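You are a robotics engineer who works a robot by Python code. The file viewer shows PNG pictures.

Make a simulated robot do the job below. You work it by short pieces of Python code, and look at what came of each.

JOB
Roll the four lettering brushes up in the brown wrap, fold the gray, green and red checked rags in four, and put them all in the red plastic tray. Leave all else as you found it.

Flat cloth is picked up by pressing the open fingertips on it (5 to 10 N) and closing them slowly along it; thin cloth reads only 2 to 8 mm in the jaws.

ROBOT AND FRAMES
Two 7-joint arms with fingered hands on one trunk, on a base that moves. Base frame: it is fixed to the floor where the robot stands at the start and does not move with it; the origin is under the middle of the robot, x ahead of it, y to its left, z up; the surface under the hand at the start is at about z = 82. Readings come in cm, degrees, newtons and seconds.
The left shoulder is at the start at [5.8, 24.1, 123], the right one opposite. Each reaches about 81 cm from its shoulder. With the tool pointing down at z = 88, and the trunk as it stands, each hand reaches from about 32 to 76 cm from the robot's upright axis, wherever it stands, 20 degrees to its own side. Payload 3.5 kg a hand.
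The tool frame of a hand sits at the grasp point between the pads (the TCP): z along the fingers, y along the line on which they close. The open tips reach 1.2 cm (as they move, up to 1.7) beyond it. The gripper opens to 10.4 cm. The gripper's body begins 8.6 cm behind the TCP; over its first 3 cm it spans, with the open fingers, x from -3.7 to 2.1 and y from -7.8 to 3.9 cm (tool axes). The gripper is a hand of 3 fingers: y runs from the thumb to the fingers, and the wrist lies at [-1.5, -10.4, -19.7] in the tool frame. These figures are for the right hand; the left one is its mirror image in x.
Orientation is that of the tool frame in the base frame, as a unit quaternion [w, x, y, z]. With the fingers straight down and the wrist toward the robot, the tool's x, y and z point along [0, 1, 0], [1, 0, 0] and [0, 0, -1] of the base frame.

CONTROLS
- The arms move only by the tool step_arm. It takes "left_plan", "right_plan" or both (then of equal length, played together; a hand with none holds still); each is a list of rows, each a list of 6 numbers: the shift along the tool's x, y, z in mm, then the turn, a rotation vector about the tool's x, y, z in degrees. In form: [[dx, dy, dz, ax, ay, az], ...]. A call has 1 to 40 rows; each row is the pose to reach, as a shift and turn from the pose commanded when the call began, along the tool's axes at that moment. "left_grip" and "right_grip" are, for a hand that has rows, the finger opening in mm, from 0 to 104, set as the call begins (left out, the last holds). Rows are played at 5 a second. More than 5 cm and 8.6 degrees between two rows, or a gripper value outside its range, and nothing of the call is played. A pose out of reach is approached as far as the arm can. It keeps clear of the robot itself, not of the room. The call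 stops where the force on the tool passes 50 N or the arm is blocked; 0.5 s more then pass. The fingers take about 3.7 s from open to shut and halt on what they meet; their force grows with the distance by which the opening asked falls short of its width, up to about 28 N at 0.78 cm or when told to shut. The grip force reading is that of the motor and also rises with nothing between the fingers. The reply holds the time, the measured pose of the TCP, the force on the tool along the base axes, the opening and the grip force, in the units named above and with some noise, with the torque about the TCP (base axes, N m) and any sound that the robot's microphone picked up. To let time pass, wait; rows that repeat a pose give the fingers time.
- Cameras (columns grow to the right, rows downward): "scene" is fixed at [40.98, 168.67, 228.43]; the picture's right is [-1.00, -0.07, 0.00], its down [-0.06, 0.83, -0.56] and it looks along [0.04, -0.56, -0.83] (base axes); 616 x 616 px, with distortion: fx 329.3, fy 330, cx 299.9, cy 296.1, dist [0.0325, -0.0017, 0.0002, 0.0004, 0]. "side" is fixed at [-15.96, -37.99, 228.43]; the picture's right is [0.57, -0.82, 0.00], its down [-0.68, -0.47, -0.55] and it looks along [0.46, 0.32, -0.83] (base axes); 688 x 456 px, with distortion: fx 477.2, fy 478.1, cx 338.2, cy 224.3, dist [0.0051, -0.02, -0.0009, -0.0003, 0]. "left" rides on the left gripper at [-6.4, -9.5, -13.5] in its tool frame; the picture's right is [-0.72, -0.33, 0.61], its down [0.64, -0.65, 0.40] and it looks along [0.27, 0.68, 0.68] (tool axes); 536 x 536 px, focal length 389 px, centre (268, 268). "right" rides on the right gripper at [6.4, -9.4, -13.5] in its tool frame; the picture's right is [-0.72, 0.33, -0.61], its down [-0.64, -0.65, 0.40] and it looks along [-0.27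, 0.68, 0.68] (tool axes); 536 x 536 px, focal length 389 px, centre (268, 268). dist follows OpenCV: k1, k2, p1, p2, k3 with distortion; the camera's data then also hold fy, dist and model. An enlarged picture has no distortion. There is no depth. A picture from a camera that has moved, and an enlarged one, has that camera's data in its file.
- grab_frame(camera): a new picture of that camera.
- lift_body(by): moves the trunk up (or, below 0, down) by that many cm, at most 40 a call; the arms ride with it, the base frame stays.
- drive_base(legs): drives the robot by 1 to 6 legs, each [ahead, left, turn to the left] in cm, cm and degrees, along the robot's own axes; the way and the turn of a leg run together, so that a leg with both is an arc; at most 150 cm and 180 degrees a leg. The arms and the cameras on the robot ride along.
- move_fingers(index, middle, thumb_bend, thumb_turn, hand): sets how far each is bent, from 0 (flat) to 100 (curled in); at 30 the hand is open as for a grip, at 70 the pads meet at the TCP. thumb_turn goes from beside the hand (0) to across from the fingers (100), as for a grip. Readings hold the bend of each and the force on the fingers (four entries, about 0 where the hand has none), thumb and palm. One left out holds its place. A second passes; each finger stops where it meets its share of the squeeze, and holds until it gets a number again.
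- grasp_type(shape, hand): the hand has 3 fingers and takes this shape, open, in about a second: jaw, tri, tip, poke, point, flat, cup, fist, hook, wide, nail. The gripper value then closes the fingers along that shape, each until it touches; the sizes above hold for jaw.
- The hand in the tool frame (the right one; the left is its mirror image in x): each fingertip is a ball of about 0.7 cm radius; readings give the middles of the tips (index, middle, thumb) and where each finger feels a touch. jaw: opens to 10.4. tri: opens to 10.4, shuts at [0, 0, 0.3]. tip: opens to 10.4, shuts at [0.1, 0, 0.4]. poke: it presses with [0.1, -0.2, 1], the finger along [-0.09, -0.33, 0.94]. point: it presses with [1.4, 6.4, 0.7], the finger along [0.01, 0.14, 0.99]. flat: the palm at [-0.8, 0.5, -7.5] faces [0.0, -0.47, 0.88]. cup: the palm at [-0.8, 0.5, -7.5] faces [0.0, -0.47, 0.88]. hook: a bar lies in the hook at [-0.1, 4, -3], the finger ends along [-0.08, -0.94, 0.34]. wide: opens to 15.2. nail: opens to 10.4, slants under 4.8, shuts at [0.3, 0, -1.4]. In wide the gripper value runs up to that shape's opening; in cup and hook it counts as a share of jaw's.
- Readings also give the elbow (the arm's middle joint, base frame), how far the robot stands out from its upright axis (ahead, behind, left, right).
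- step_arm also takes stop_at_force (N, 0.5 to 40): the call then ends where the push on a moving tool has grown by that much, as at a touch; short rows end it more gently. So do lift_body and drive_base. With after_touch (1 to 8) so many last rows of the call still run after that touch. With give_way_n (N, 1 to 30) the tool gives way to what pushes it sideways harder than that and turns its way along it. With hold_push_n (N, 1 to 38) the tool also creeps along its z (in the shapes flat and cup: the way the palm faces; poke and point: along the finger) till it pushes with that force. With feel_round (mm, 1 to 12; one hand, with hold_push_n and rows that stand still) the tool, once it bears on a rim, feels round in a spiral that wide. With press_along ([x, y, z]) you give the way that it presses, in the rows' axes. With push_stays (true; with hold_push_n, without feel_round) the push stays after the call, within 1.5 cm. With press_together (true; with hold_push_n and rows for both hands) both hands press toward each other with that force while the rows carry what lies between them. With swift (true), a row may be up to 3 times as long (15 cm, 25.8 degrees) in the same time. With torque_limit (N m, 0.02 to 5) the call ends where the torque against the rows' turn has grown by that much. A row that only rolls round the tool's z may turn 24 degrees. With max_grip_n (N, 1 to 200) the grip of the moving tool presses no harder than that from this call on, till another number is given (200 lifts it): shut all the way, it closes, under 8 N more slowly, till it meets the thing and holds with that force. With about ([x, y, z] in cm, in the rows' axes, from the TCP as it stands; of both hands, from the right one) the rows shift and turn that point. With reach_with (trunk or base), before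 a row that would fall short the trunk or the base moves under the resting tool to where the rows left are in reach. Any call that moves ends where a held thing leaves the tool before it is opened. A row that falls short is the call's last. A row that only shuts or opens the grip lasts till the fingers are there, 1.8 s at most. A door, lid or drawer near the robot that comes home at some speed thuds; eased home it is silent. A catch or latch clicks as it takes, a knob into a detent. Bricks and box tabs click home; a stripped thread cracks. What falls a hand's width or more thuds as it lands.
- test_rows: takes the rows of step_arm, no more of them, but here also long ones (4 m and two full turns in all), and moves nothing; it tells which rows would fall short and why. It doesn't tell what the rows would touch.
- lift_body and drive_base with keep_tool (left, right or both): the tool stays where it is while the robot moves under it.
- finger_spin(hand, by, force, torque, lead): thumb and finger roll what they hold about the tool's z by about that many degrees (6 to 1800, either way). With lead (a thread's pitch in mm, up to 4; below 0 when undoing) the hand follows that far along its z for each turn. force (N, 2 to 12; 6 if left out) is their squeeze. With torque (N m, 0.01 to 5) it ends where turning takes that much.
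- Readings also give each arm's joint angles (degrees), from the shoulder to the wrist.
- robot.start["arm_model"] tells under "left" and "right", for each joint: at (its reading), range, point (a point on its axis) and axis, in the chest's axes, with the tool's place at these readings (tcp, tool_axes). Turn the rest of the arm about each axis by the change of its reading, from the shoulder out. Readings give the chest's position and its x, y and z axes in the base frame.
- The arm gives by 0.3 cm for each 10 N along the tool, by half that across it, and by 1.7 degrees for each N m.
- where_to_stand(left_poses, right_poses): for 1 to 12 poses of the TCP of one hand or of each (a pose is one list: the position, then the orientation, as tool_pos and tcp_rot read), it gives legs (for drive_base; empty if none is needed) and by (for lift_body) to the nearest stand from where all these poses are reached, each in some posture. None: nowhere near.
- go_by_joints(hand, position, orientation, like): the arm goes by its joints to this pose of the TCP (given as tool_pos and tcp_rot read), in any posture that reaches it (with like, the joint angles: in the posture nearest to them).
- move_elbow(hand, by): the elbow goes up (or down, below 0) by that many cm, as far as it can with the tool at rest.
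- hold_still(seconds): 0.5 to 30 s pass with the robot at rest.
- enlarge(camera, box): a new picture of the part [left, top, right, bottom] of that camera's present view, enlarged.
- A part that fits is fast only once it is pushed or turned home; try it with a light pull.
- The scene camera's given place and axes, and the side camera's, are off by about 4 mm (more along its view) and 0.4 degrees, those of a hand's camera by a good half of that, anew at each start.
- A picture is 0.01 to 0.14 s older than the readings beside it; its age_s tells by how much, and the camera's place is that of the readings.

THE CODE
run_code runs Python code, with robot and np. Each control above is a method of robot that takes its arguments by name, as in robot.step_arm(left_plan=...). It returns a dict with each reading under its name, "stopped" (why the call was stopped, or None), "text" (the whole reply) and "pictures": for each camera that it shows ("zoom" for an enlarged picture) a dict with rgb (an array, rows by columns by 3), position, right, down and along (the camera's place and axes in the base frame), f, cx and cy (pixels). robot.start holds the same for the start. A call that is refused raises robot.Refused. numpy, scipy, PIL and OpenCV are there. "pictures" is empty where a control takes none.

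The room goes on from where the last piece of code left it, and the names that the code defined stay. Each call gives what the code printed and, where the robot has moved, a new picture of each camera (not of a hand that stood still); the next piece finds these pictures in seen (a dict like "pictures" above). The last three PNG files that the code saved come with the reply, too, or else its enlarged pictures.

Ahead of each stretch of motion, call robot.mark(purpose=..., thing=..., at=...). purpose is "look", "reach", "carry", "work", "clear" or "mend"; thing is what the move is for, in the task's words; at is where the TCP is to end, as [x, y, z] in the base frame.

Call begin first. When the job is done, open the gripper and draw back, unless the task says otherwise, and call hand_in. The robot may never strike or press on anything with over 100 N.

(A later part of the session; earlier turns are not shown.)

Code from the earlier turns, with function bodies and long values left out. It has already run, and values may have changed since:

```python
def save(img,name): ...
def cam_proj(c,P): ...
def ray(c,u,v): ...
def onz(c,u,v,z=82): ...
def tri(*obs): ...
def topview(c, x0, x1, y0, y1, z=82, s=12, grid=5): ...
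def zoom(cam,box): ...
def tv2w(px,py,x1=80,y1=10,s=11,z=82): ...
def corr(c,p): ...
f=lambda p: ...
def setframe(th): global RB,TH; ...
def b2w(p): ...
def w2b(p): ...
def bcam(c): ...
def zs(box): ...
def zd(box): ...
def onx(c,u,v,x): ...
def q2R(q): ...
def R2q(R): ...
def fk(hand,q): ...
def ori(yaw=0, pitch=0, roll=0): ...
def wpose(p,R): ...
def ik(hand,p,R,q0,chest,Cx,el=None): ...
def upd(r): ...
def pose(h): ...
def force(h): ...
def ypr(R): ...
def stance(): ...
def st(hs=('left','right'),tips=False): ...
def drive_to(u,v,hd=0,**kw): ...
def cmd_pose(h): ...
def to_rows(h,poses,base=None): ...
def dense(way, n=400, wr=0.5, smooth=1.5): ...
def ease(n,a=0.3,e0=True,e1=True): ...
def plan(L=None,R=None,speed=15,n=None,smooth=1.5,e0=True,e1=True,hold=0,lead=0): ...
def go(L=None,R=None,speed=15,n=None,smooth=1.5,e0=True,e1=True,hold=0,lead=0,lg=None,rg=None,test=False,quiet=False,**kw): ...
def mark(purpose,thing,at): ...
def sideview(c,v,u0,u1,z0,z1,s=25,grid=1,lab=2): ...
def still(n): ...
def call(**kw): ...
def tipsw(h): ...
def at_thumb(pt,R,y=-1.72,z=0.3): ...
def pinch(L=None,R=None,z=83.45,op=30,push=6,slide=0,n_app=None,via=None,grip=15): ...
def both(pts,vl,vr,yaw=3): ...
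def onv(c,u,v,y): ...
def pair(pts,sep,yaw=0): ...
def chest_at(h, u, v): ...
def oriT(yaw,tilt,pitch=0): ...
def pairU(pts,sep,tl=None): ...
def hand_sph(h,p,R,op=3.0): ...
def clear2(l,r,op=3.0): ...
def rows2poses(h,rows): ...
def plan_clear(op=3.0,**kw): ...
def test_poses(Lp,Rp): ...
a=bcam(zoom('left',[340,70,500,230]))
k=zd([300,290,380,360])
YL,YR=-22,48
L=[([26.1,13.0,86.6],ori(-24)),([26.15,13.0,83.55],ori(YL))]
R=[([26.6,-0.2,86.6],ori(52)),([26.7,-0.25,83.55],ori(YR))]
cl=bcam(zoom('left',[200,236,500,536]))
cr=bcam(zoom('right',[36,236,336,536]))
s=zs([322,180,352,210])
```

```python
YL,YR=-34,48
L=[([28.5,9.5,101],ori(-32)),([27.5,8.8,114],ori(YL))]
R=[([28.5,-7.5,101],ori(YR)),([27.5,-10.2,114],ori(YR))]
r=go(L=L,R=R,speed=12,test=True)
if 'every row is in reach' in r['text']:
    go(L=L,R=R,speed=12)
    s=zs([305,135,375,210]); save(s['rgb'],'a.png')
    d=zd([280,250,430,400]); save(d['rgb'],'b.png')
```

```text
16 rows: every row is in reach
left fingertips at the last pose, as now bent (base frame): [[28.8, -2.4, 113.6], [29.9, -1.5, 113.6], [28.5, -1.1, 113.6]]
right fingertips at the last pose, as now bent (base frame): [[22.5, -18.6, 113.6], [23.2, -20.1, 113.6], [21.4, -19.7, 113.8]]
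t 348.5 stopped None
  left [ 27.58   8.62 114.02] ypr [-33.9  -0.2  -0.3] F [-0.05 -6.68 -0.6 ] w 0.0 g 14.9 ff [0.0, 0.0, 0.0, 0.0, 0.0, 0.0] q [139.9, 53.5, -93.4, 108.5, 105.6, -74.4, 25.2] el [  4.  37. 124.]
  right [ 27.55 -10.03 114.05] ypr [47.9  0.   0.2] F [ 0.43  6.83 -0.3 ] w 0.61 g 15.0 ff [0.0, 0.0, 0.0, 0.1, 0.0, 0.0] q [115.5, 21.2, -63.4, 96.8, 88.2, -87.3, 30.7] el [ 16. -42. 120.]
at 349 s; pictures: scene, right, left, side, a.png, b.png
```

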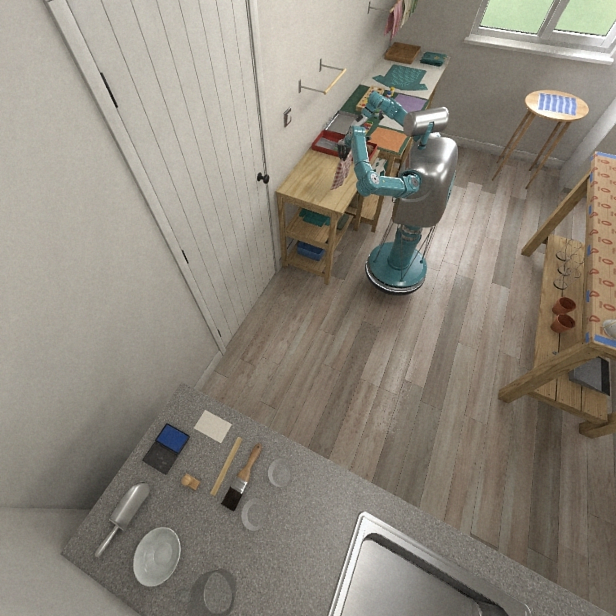

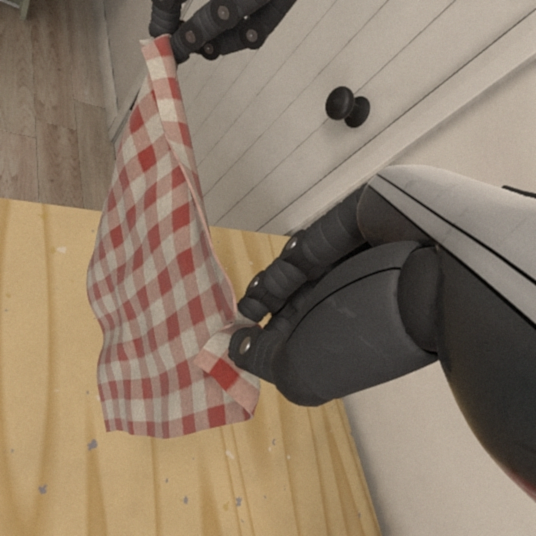

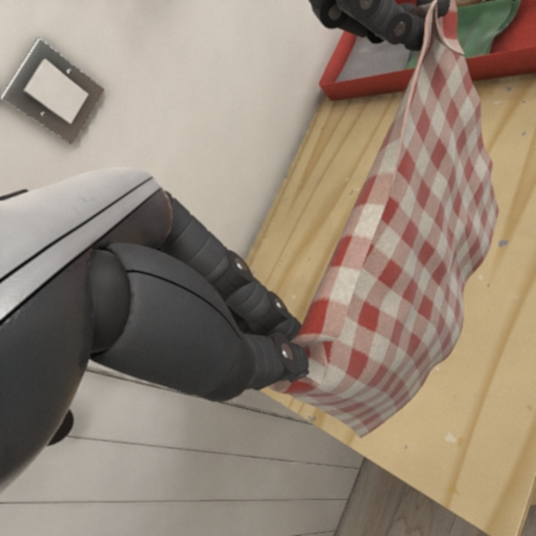

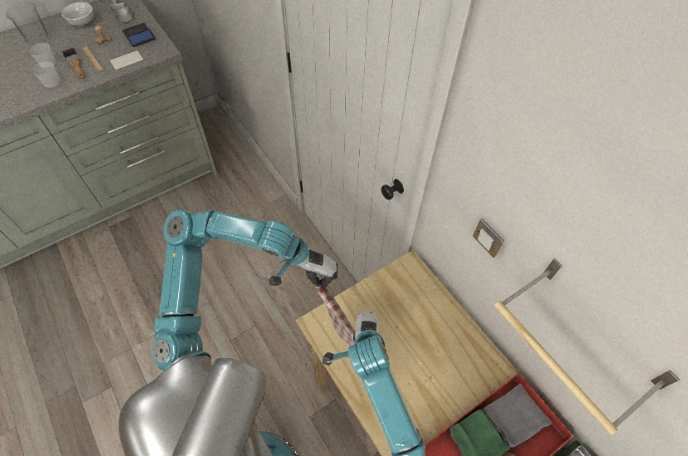

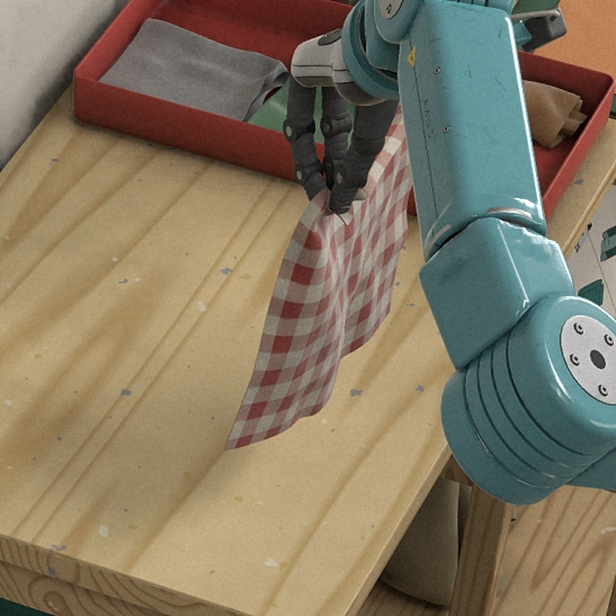

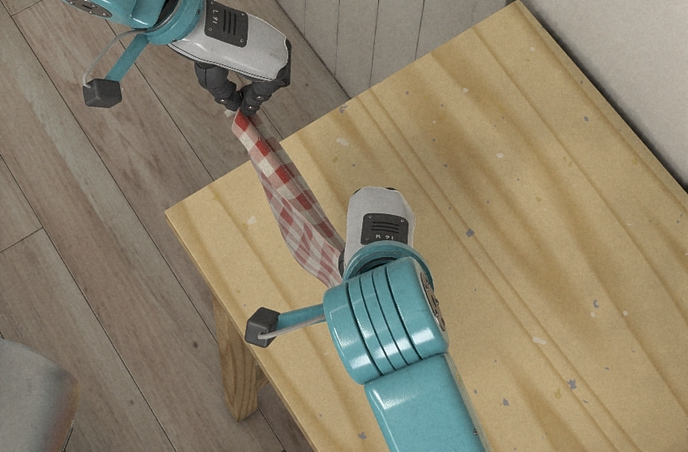

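```python
CL=bcam(seen['left']);CR=bcam(seen['right'])
print('BL',tri((s,226,449),(CL,360,438)))
for u in (25,26,27,28): print(u,onx(CR,105,431,u))
a=bcam(zoom('left',[240,260,420,440]));b=bcam(zoom('right',[140,270,320,450]))
save(np.hstack([a['rgb'],b['rgb']]),'a.png')
a=bcam(zoom('left',[370,0,510,140]));b=bcam(zoom('right',[100,0,240,140]))
save(np.hstack([a['rgb'],b['rgb']]),'b.png')
s2=zs([325,150,360,195]); save(s2['rgb'],'c.png')
```

```text
BL (array([32.07, 13.18, 93.64]), [0.13, 0.13])
25 [ 25.   -11.67 101.38]
26 [ 26.   -11.53  98.25]
27 [ 27.   -11.4   95.13]
28 [ 28.   -11.26  92.  ]
at 349 s; pictures: a.png, b.png, c.png
```

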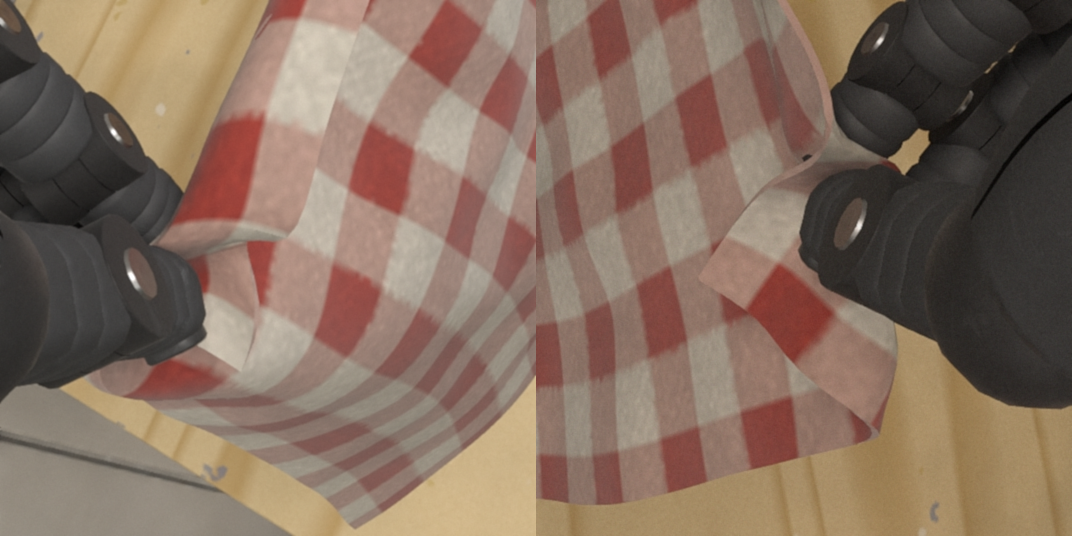

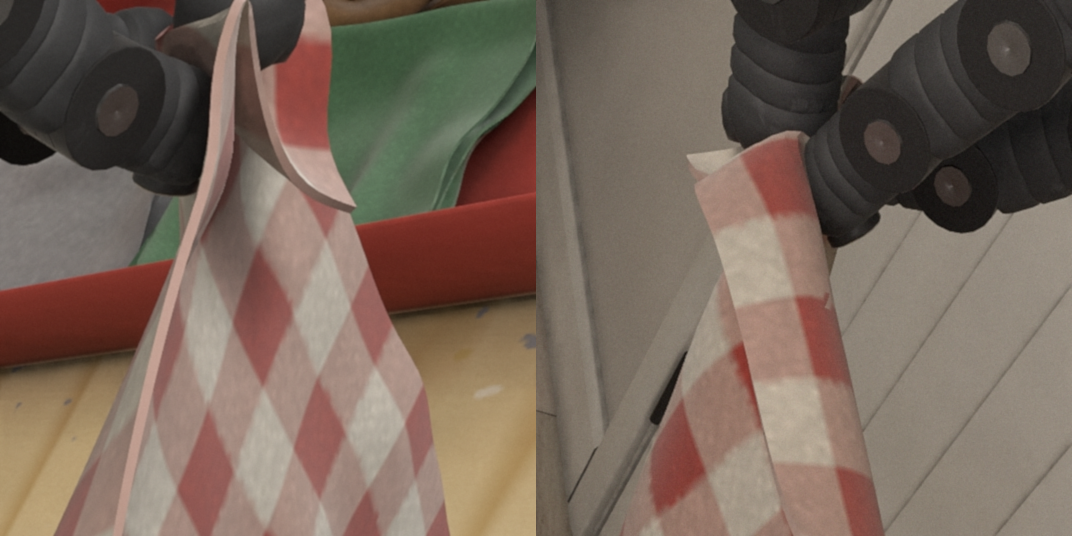

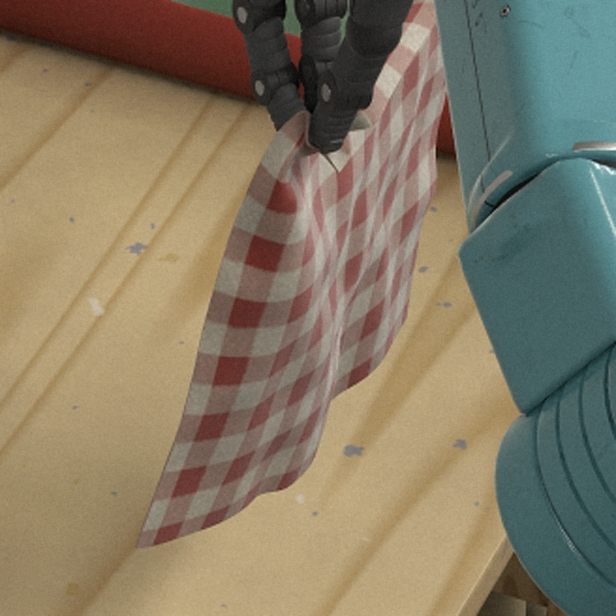

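```python
mark('carry','red checked rag',[29,-17,114])
drive_to(-19.5,-26.4,0); st()
pl,Rl=pose('left');pr,Rr=pose('right')
vl=pl[1]-0.22; vr=pr[1]+0.22
P=[(27.6,107.5),(29.5,103.6),(36,100.2),(48,88.7)]
L=[([u,vl,z],Rl) for u,z in P]; R=[([u,vr,z+1.3],Rr) for u,z in P]
go(L=L,R=R,speed=10,test=True)
```

```text
leg [  1.4 -16.7   0.4] stance [-19.98 -26.11   0.  ] None
t 350.9 stopped None
  left [ 29.01  -7.76 114.03] ypr [-33.7  -0.3  -0.2] F [ 0.78 -6.89 -0.4 ] w 0.0 g 15.0 ff [0.1, 0.0, 0.1, 0.1, 0.0, 0.1] q [139.9, 53.5, -93.4, 108.5, 105.6, -74.4, 25.2] el [  6.  20. 124.]
  right [ 29.02 -26.4  114.06] ypr [48.1  0.   0.2] F [-0.19  5.94  0.  ] w 0.38 g 15.2 ff [0.1, 0.1, 0.1, 0.0, 0.0, 0.1] q [115.5, 21.2, -63.4, 96.8, 88.2, -87.3, 30.7] el [ 18. -59. 120.]
24 rows: every row is in reach
left fingertips at the last pose, as now bent (base frame): [[41.5, -25.5, 88.3], [42.6, -24.6, 88.3], [41.2, -24.2, 88.3]]
right fingertips at the last pose, as now bent (base frame): [[35.7, -40.9, 89.6], [36.3, -42.5, 89.6], [34.8, -41.9, 90.0]]
at 351 s; pictures: scene, right, left, side
```

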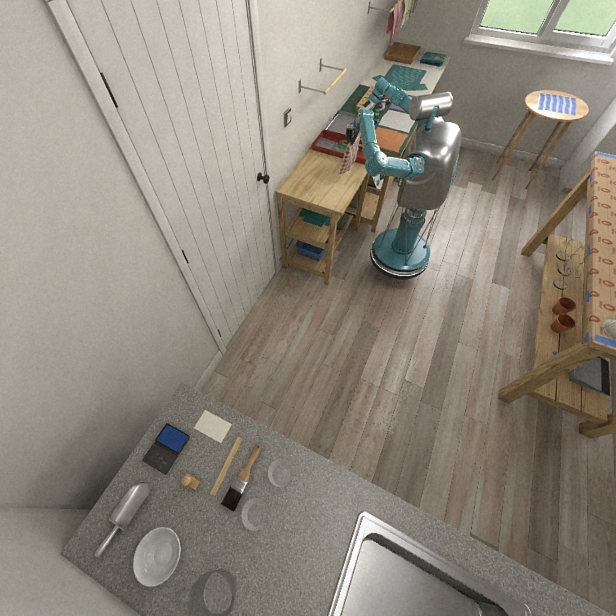

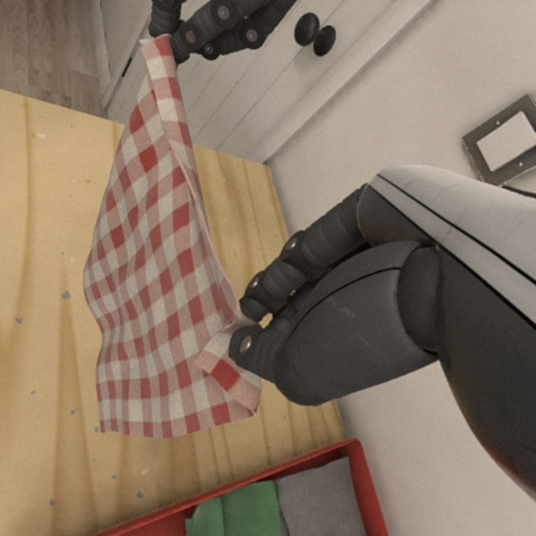

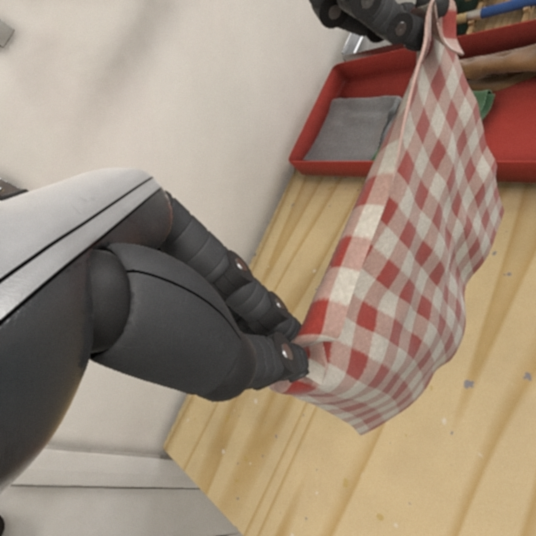

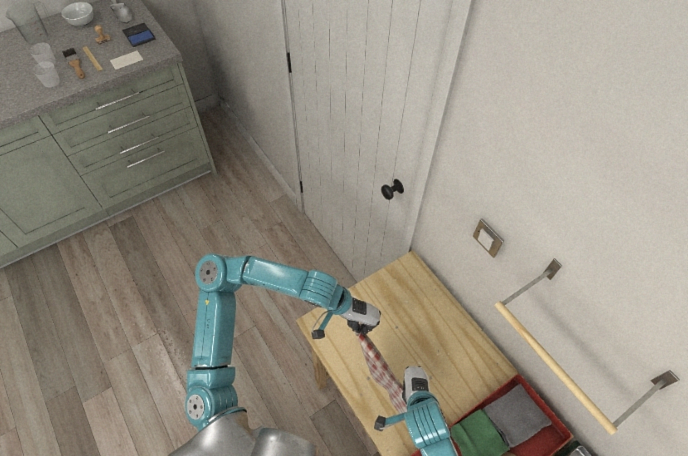

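```python
mark('work','red checked rag',[48,-17,89.3])
go(L=L,R=R,speed=10)
s=zs([300,135,370,205]); save(s['rgb'],'a.png')
d=zd([335,310,475,450]); save(d['rgb'],'b.png')
save(np.hstack([topview(s,24,54,-36,0,z=82.15,s=17,grid=2),topview(d,24,54,-36,0,z=82.15,s=17,grid=2)]),'c.png')
```

```text
t 356.1 stopped None
  left [48.01 -8.04 88.72] ypr [-33.6  -0.3  -0.1] F [-0.07 -2.28  0.  ] w 0.0 g 15.3 ff [0.1, 0.0, 0.1, 0.1, 0.1, 0.1] q [105.5, 34.5, -102.6, 70.9, 94.8, -44.3, 2.7] el [ 16.  13. 113.]
  right [ 47.95 -26.13  90.  ] ypr [48.  -0.   0.3] F [ 0.21  1.91 -0.2 ] w 0.38 g 14.9 ff [0.1, 0.0, 0.0, 0.0, 0.0, 0.0] q [92.2, 7.8, -72.3, 52.5, 76.6, -60.1, -6.6] el [ 20. -52. 107.]
at 356 s; pictures: scene, right, left, side, a.png, b.png, c.png
```

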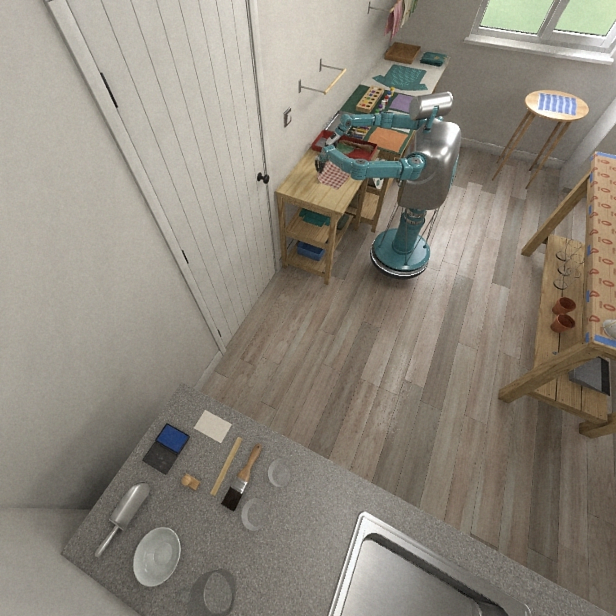

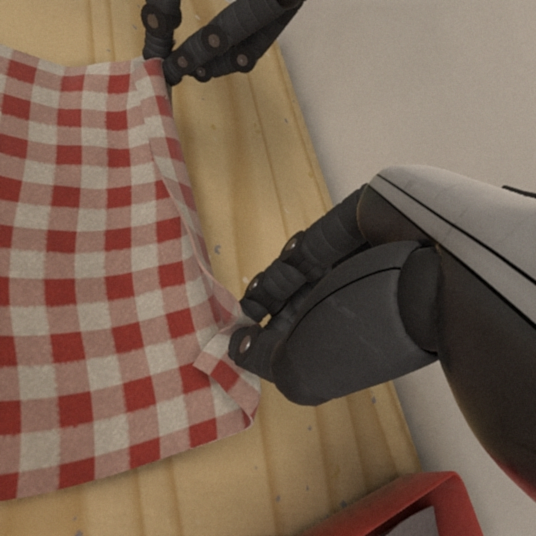

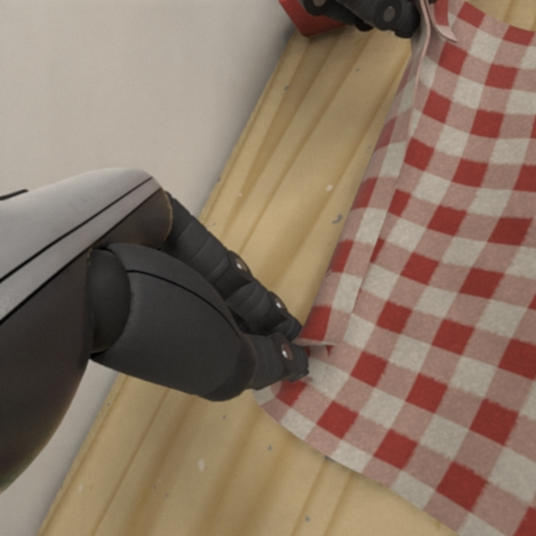

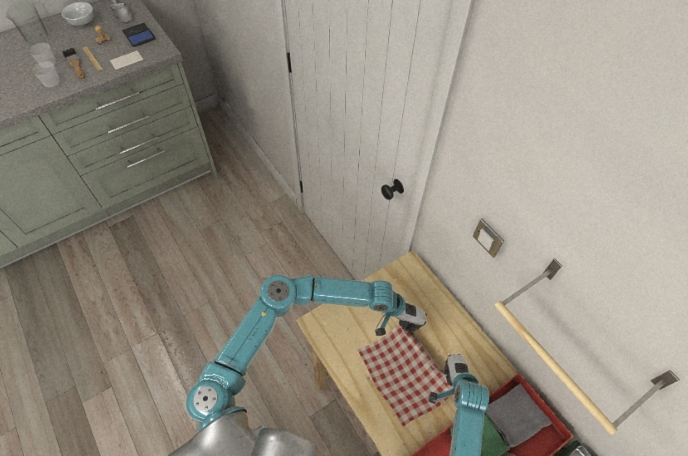

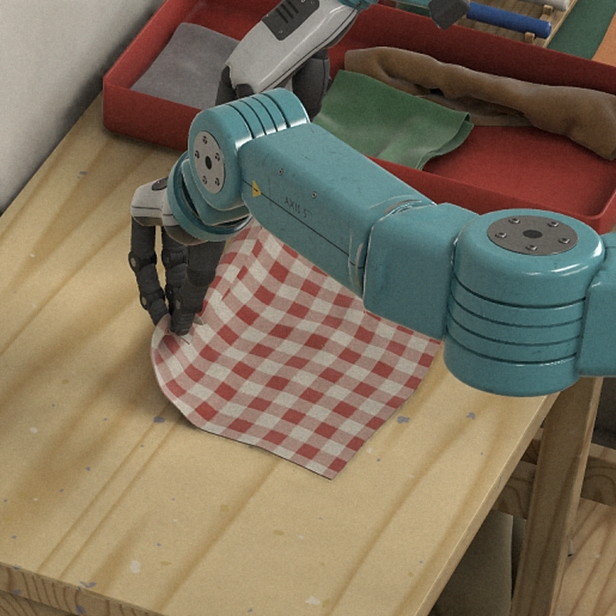

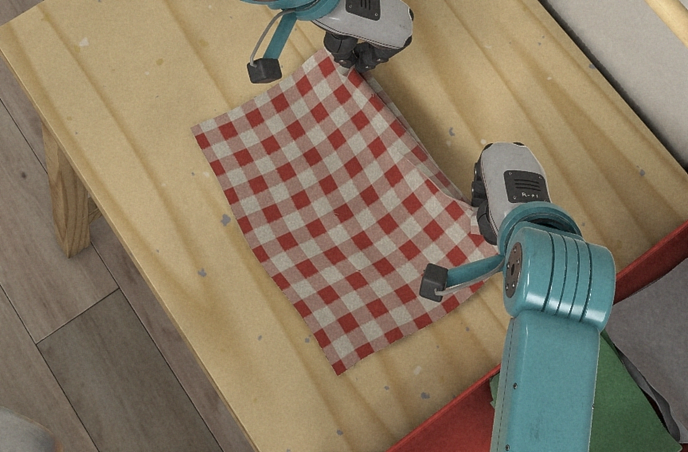

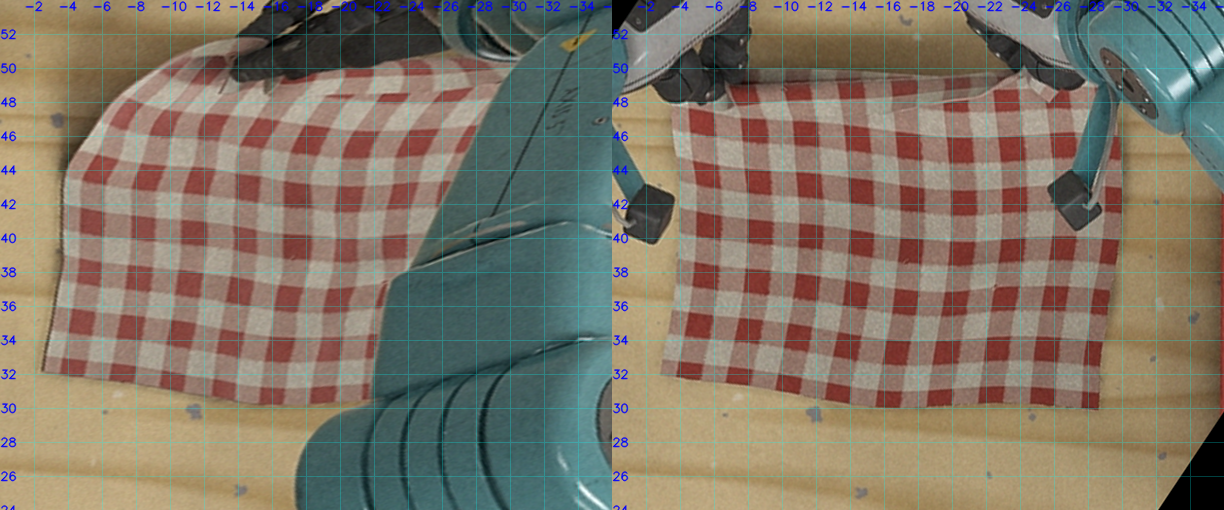

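```python
mark('work','red checked rag',[34.7,-15.8,84.3])
L=[([44.5,-7.7,89.2],ori(-35)),([39,-7.1,87.8],ori(-37)),([36.0,-6.8,84.8],ori(-38))]
R=[([43.3,-25.7,90.2],ori(47)),([36.7,-25.0,88.2],ori(46)),([33.2,-24.65,84.8],ori(46))]
go(L=L,R=R,speed=9)
s=zs([310,160,355,205]); save(s['rgb'],'a.png')
d=zd([345,320,455,430])
CL=bcam(zoom('left',[0,0,536,536]));CR=bcam(zoom('right',[0,0,536,536]))
save(np.hstack([topview(CL,26,50,-32,0,z=82.3,s=19,grid=2),topview(CR,26,50,-32,0,z=82.3,s=19,grid=2)]),'b.png')
save(np.hstack([topview(s,24,54,-36,0,z=82.15,s=17,grid=2),topview(d,24,54,-36,0,z=82.15,s=17,grid=2)]),'c.png')
```

```text
t 359.2 stopped None
  left [35.93 -6.86 84.73] ypr [-38.    0.   -0.4] F [ 0.27 -2.04  0.2 ] w 0.0 g 14.6 ff [0.1, 0.0, 0.0, 0.0, 0.1, 0.1] q [106.0, 52.9, -108.8, 105.5, 74.9, -38.9, 22.1] el [ 10.  20. 112.]
  right [ 33.22 -24.71  84.83] ypr [46.2 -0.1 -0.1] F [0.83 1.72 0.2 ] w 0.38 g 15.0 ff [0.0, 0.0, 0.1, 0.0, 0.0, 0.0] q [84.5, 23.2, -81.6, 100.5, 55.1, -62.4, 33.5] el [ 17. -60. 103.]
at 359 s; pictures: scene, right, left, side, a.png, b.png, c.png
```

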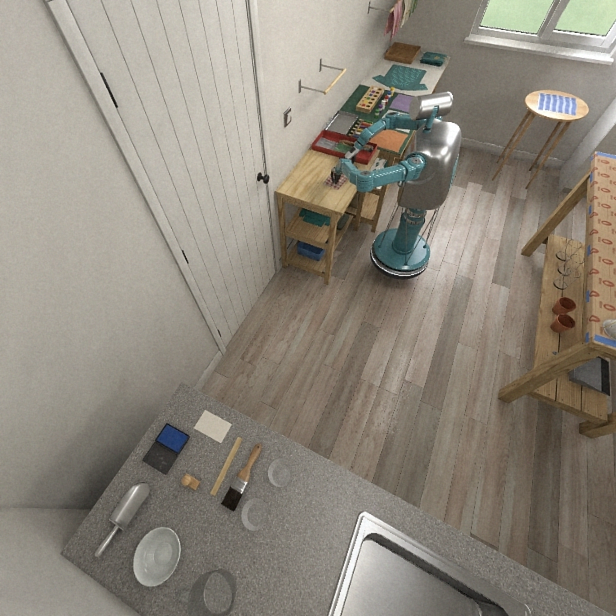

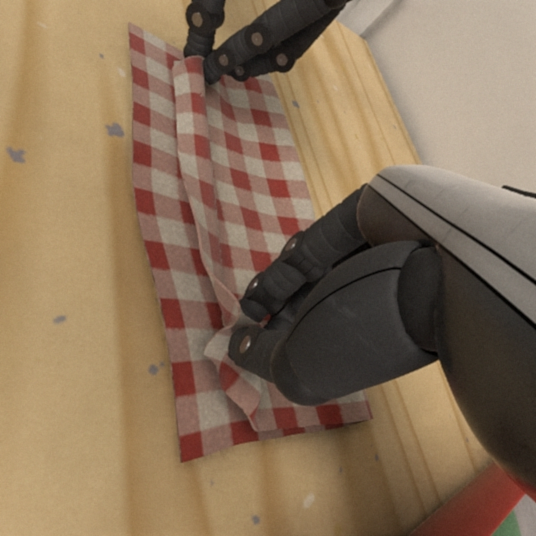

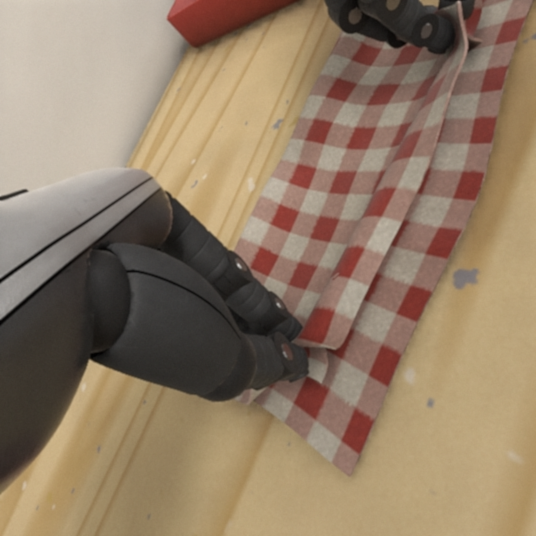

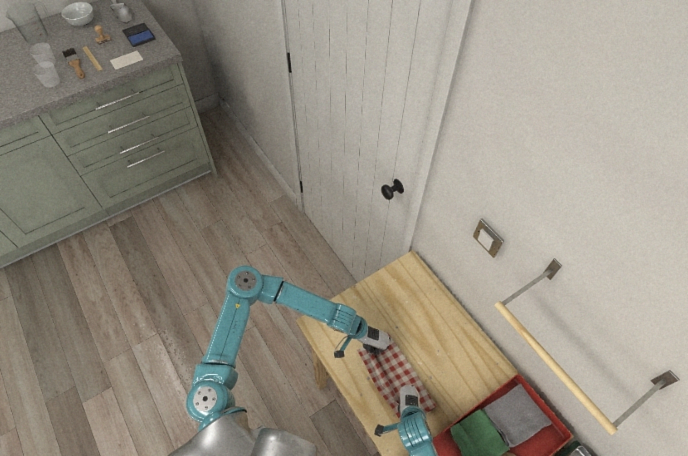

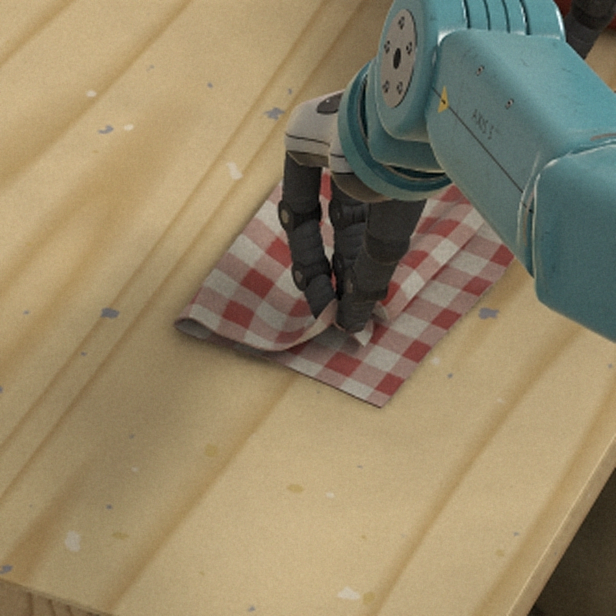

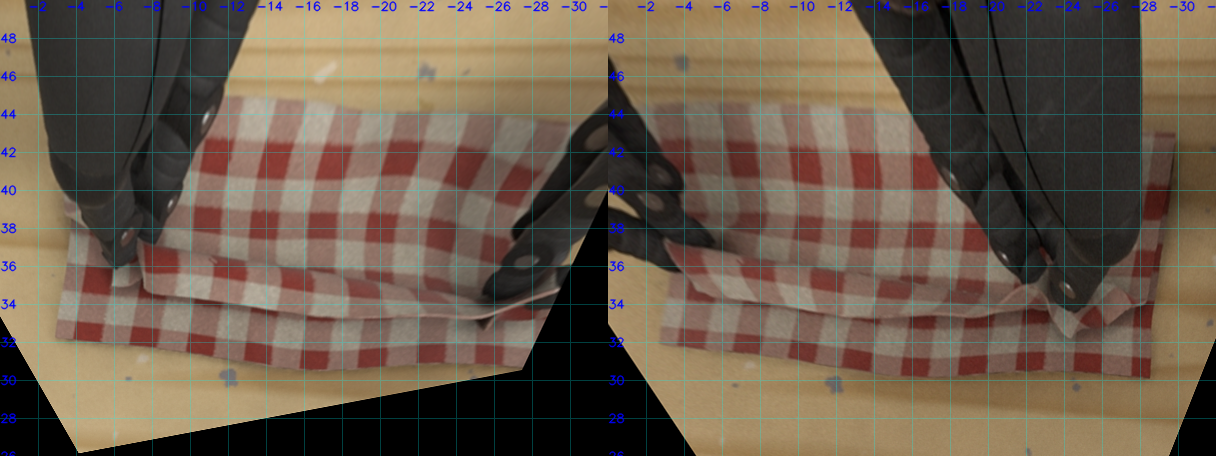

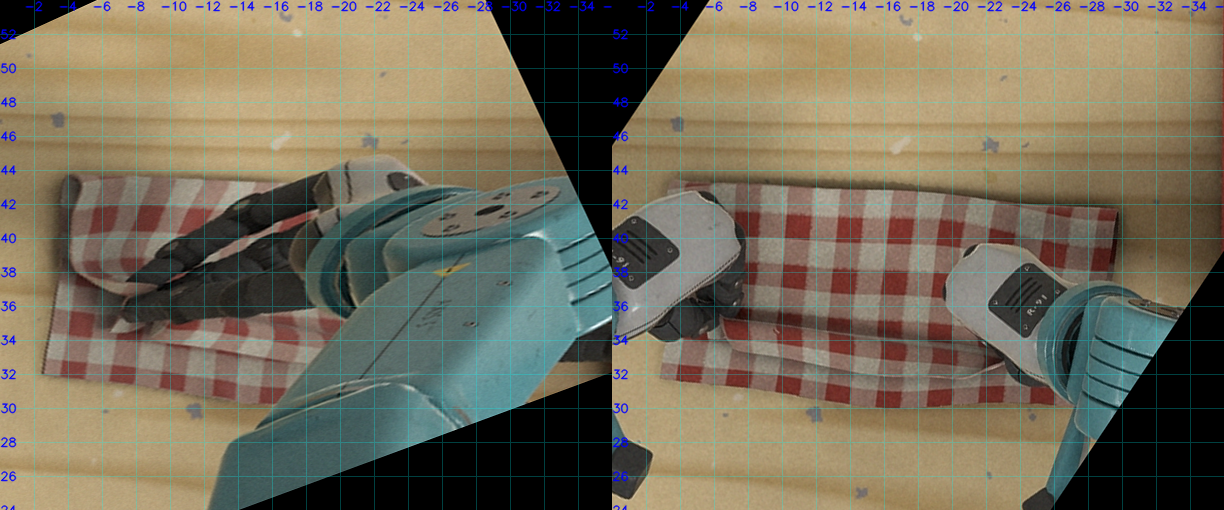

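```python
go(L=[([36.0,-6.9,84.15],ori(-38))],R=[([33.25,-24.7,84.15],ori(46))],n=3,quiet=True)
mark('clear','red checked rag',[34.7,-15.8,86.5])
call(left_plan=still(7),right_plan=still(7),left_grip=36,right_grip=36)
go(L=[([36.0,-6.8,86.3],ori(-38))],R=[([33.25,-24.8,86.3],ori(46))],n=4)
s=zs([318,168,348,198]); save(s['rgb'],'a.png')
d=zd([345,320,455,430])
CL=bcam(zoom('left',[0,0,536,536]));CR=bcam(zoom('right',[0,0,536,536]))
save(np.hstack([topview(CL,26,50,-32,0,z=82.3,s=19,grid=2),topview(CR,26,50,-32,0,z=82.3,s=19,grid=2)]),'b.png')
save(topview(d,24,54,-36,0,z=82.15,s=17,grid=2),'c.png')
```

```text
t 363.1 stopped None
  left [35.99 -6.76 84.21] ypr [-38.    0.1   0.1] F [ 0.15 -0.37  0.5 ] w 3.55 g 0.1 ff [0.0, 0.0, 0.0, 0.0, 0.0, 0.1] q [105.3, 52.9, -108.9, 105.5, 73.3, -38.3, 22.8] el [ 10.  20. 112.]
    tips [[-0.57, 2.49, 0.35], [1.05, 2.45, 0.41], [-0.06, -2.57, 0.31]] bend [56.0, 56.0, 56.0, 100.0]
  right [ 33.24 -24.74  84.1 ] ypr [46.2 -0.2 -0.1] F [-0.05  0.41  0.  ] w 3.68 g 0.2 ff [0.1, 0.1, 0.0, 0.0, 0.0, 0.0] q [83.8, 23.2, -81.9, 100.0, 54.4, -61.7, 33.4] el [ 17. -59. 103.]
    tips [[0.64, 2.45, 0.3], [-1.08, 2.42, 0.28], [-0.02, -2.66, 0.32]] bend [56.0, 57.0, 56.0, 100.0]
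t 364.5 stopped None
  left [35.98 -6.74 86.25] ypr [-38.   -0.2   0.3] F [-0.   -0.54 -0.4 ] w 3.55 g 0.0 ff [0.0, 0.0, 0.0, 0.1, 0.1, 0.1] q [107.5, 53.3, -107.7, 106.3, 75.9, -41.3, 21.7] el [ 10.  20. 113.]
  right [ 33.3  -24.77  86.32] ypr [45.6  0.5  0.2] F [ 0.04  0.45 -0.4 ] w 3.68 g 0.0 ff [0.0, 0.0, 0.0, 0.0, 0.1, 0.1] q [85.4, 23.6, -80.2, 101.5, 55.9, -63.6, 34.0] el [ 18. -60. 104.]
at 364 s; pictures: scene, right, left, side, a.png, b.png, c.png
```

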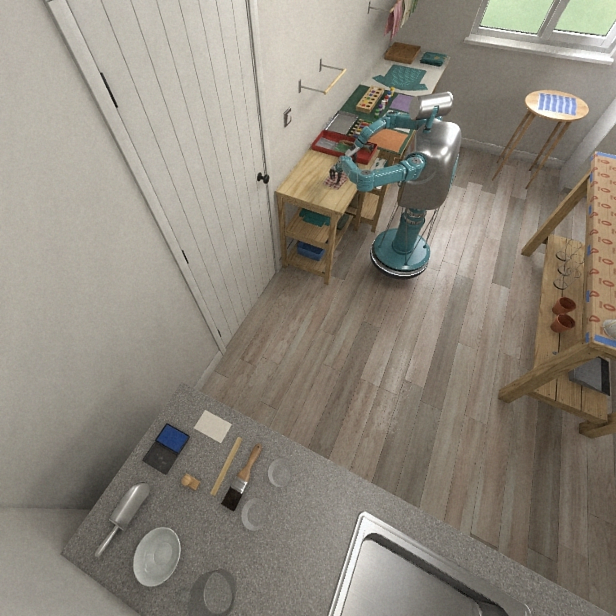

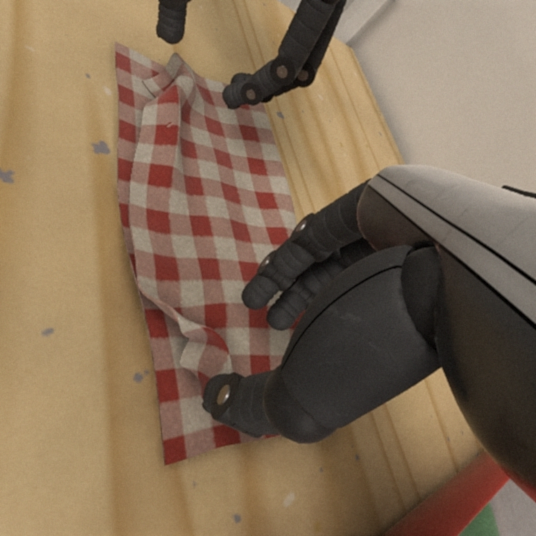

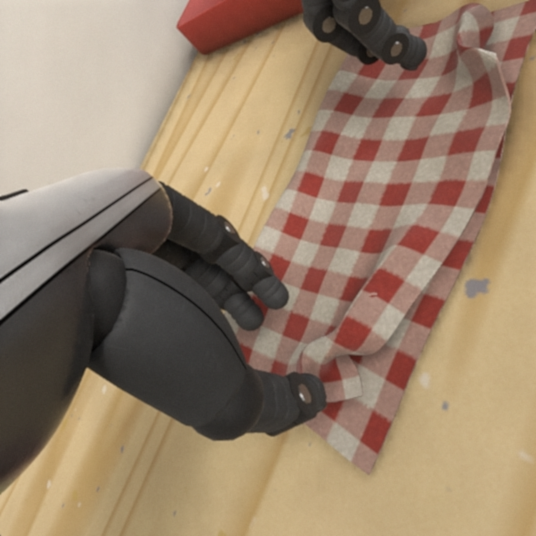

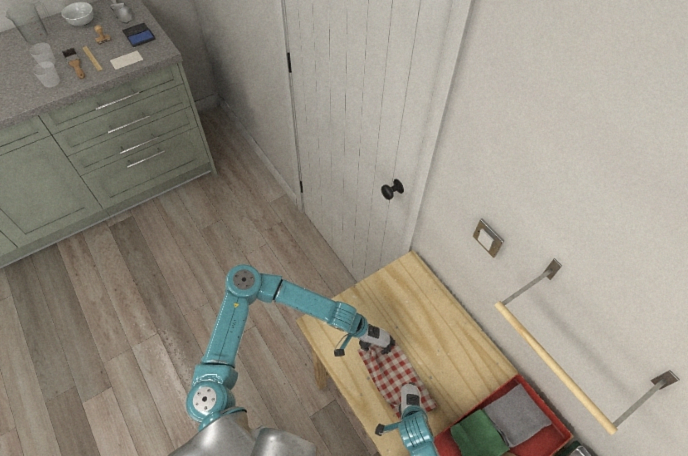

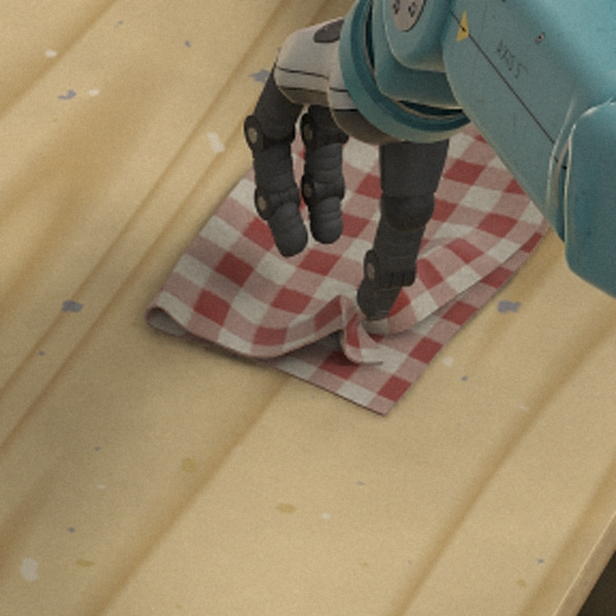

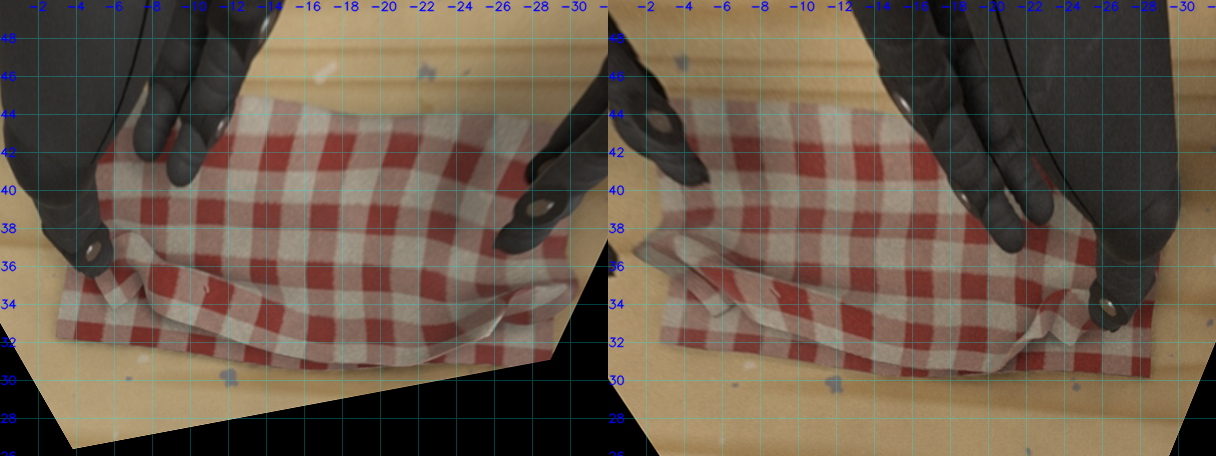

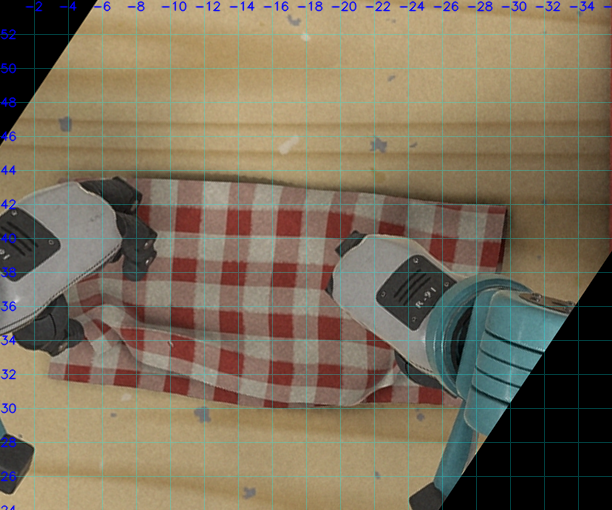

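```python
a=bcam(zoom('left',[270,290,420,480]));b=bcam(zoom('right',[130,270,300,480]))
save(np.hstack([a['rgb'],b['rgb']]),'a.png')
a2=bcam(zoom('left',[425,0,536,130]));b2=bcam(zoom('right',[105,30,235,160]))
save(np.hstack([a2['rgb'],b2['rgb']]),'b.png')
print(tipsw('left'),tipsw('right'))
```

```text
[[37.6  -8.72 85.89]
 [38.56 -7.42 85.84]
 [33.92 -5.2  85.95]] [[ 34.55 -22.57  86.05]
 [ 35.76 -23.8   86.06]
 [ 31.45 -26.68  85.97]]
at 364 s; pictures: a.png, b.png
```

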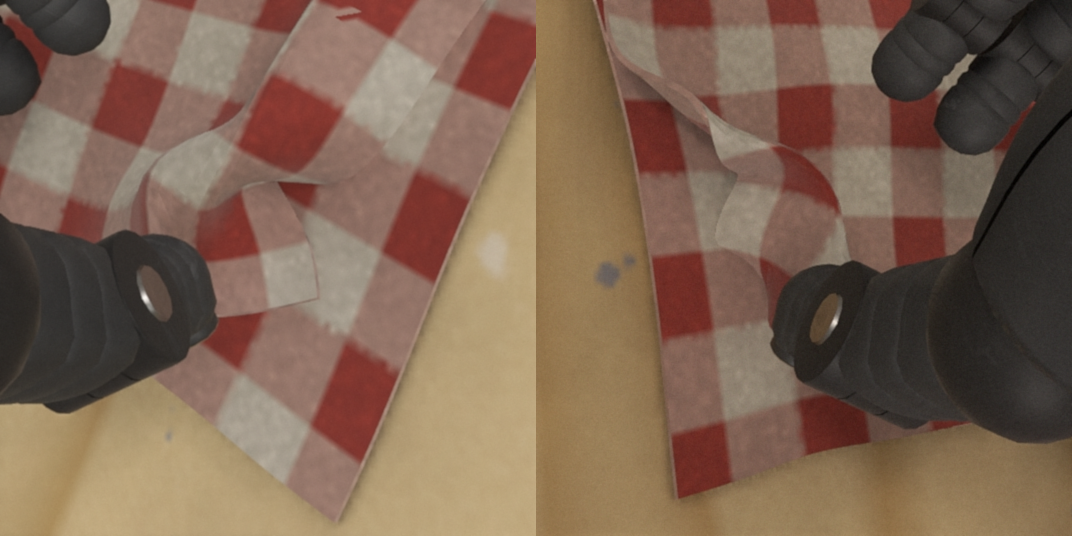

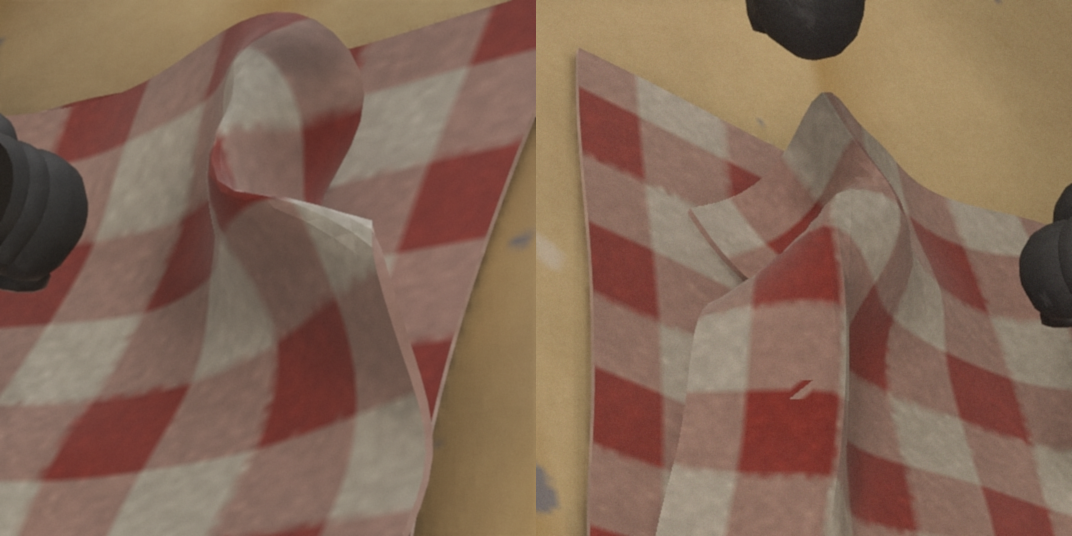

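```python
mark('reach','red checked rag',[36.7,-16.1,83.6])
L=[([35.3,-7.5,88.3],ori(-44)),([32.4,-11.5,88.8],ori(-72)),([32.6,-15.6,87.6],ori(-93)),([32.7,-15.8,85.4],ori(-94.5))]
R=[([35.0,-24.6,88.3],ori(50)),([40.6,-21.5,88.8],ori(70)),([40.8,-16.6,87.6],ori(85)),([40.75,-16.4,85.4],ori(85.5))]
print(plan_clear(op=3.7,L=L,R=R,speed=15,smooth=1.0))
r=go(L=L,R=R,speed=15,smooth=1.0,test=True)
if 'every row is in reach' in r['text']:
    go(L=L,R=R,speed=15,smooth=1.0)
    CL=bcam(zoom('left',[0,0,536,536]));CR=bcam(zoom('right',[0,0,536,536]))
    save(np.hstack([topview(CL,26,50,-32,0,z=82.3,s=19,grid=2),topview(CR,26,50,-32,0,z=82.3,s=19,grid=2)]),'b.png')
    s=zs([315,160,355,200]); save(s['rgb'],'a.png')
    d=zd([345,320,455,430]); save(np.hstack([topview(s,24,54,-36,0,z=82.3,s=17,grid=2),topview(d,24,54,-36,0,z=82.3,s=17,grid=2)]),'c.png')
```

```text
[8.8 8.  6.8 5.3 4.  3.4 3.8 4.1 3.2 2.8 2.3 1.9 1.7 1.6]
14 rows: every row is in reach
left fingertips at the last pose, as now bent (base frame): [[23.0, -28.7, 85.0], [24.5, -29.5, 85.0], [25.8, -24.4, 85.1]]
right fingertips at the last pose, as now bent (base frame): [[32.4, -27.6, 84.9], [33.9, -28.3, 85.0], [30.7, -32.5, 85.0]]
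t 367.6 stopped None
  left [ 32.67 -15.86  85.47] ypr [-94.5   0.2  -0.1] F [ 0.15 -0.37  0.4 ] w 3.55 g 0.1 ff [0.0, 0.1, 0.0, 0.1, 0.1, 0.2] q [98.4, 37.3, -96.6, 87.6, 117.8, -56.5, -55.3] el [ 15.  14. 110.]
  right [ 40.63 -16.37  85.31] ypr [85.6 -0.4  0.3] F [ 0.3  -0.21 -0.2 ] w 3.68 g 0.0 ff [0.1, 0.1, 0.0, 0.0, 0.0, 0.0] q [91.5, -7.9, -79.1, 34.7, 101.8, -63.2, -50.7] el [ 19. -43. 107.]
at 368 s; pictures: scene, right, left, side, b.png, a.png, c.png
```

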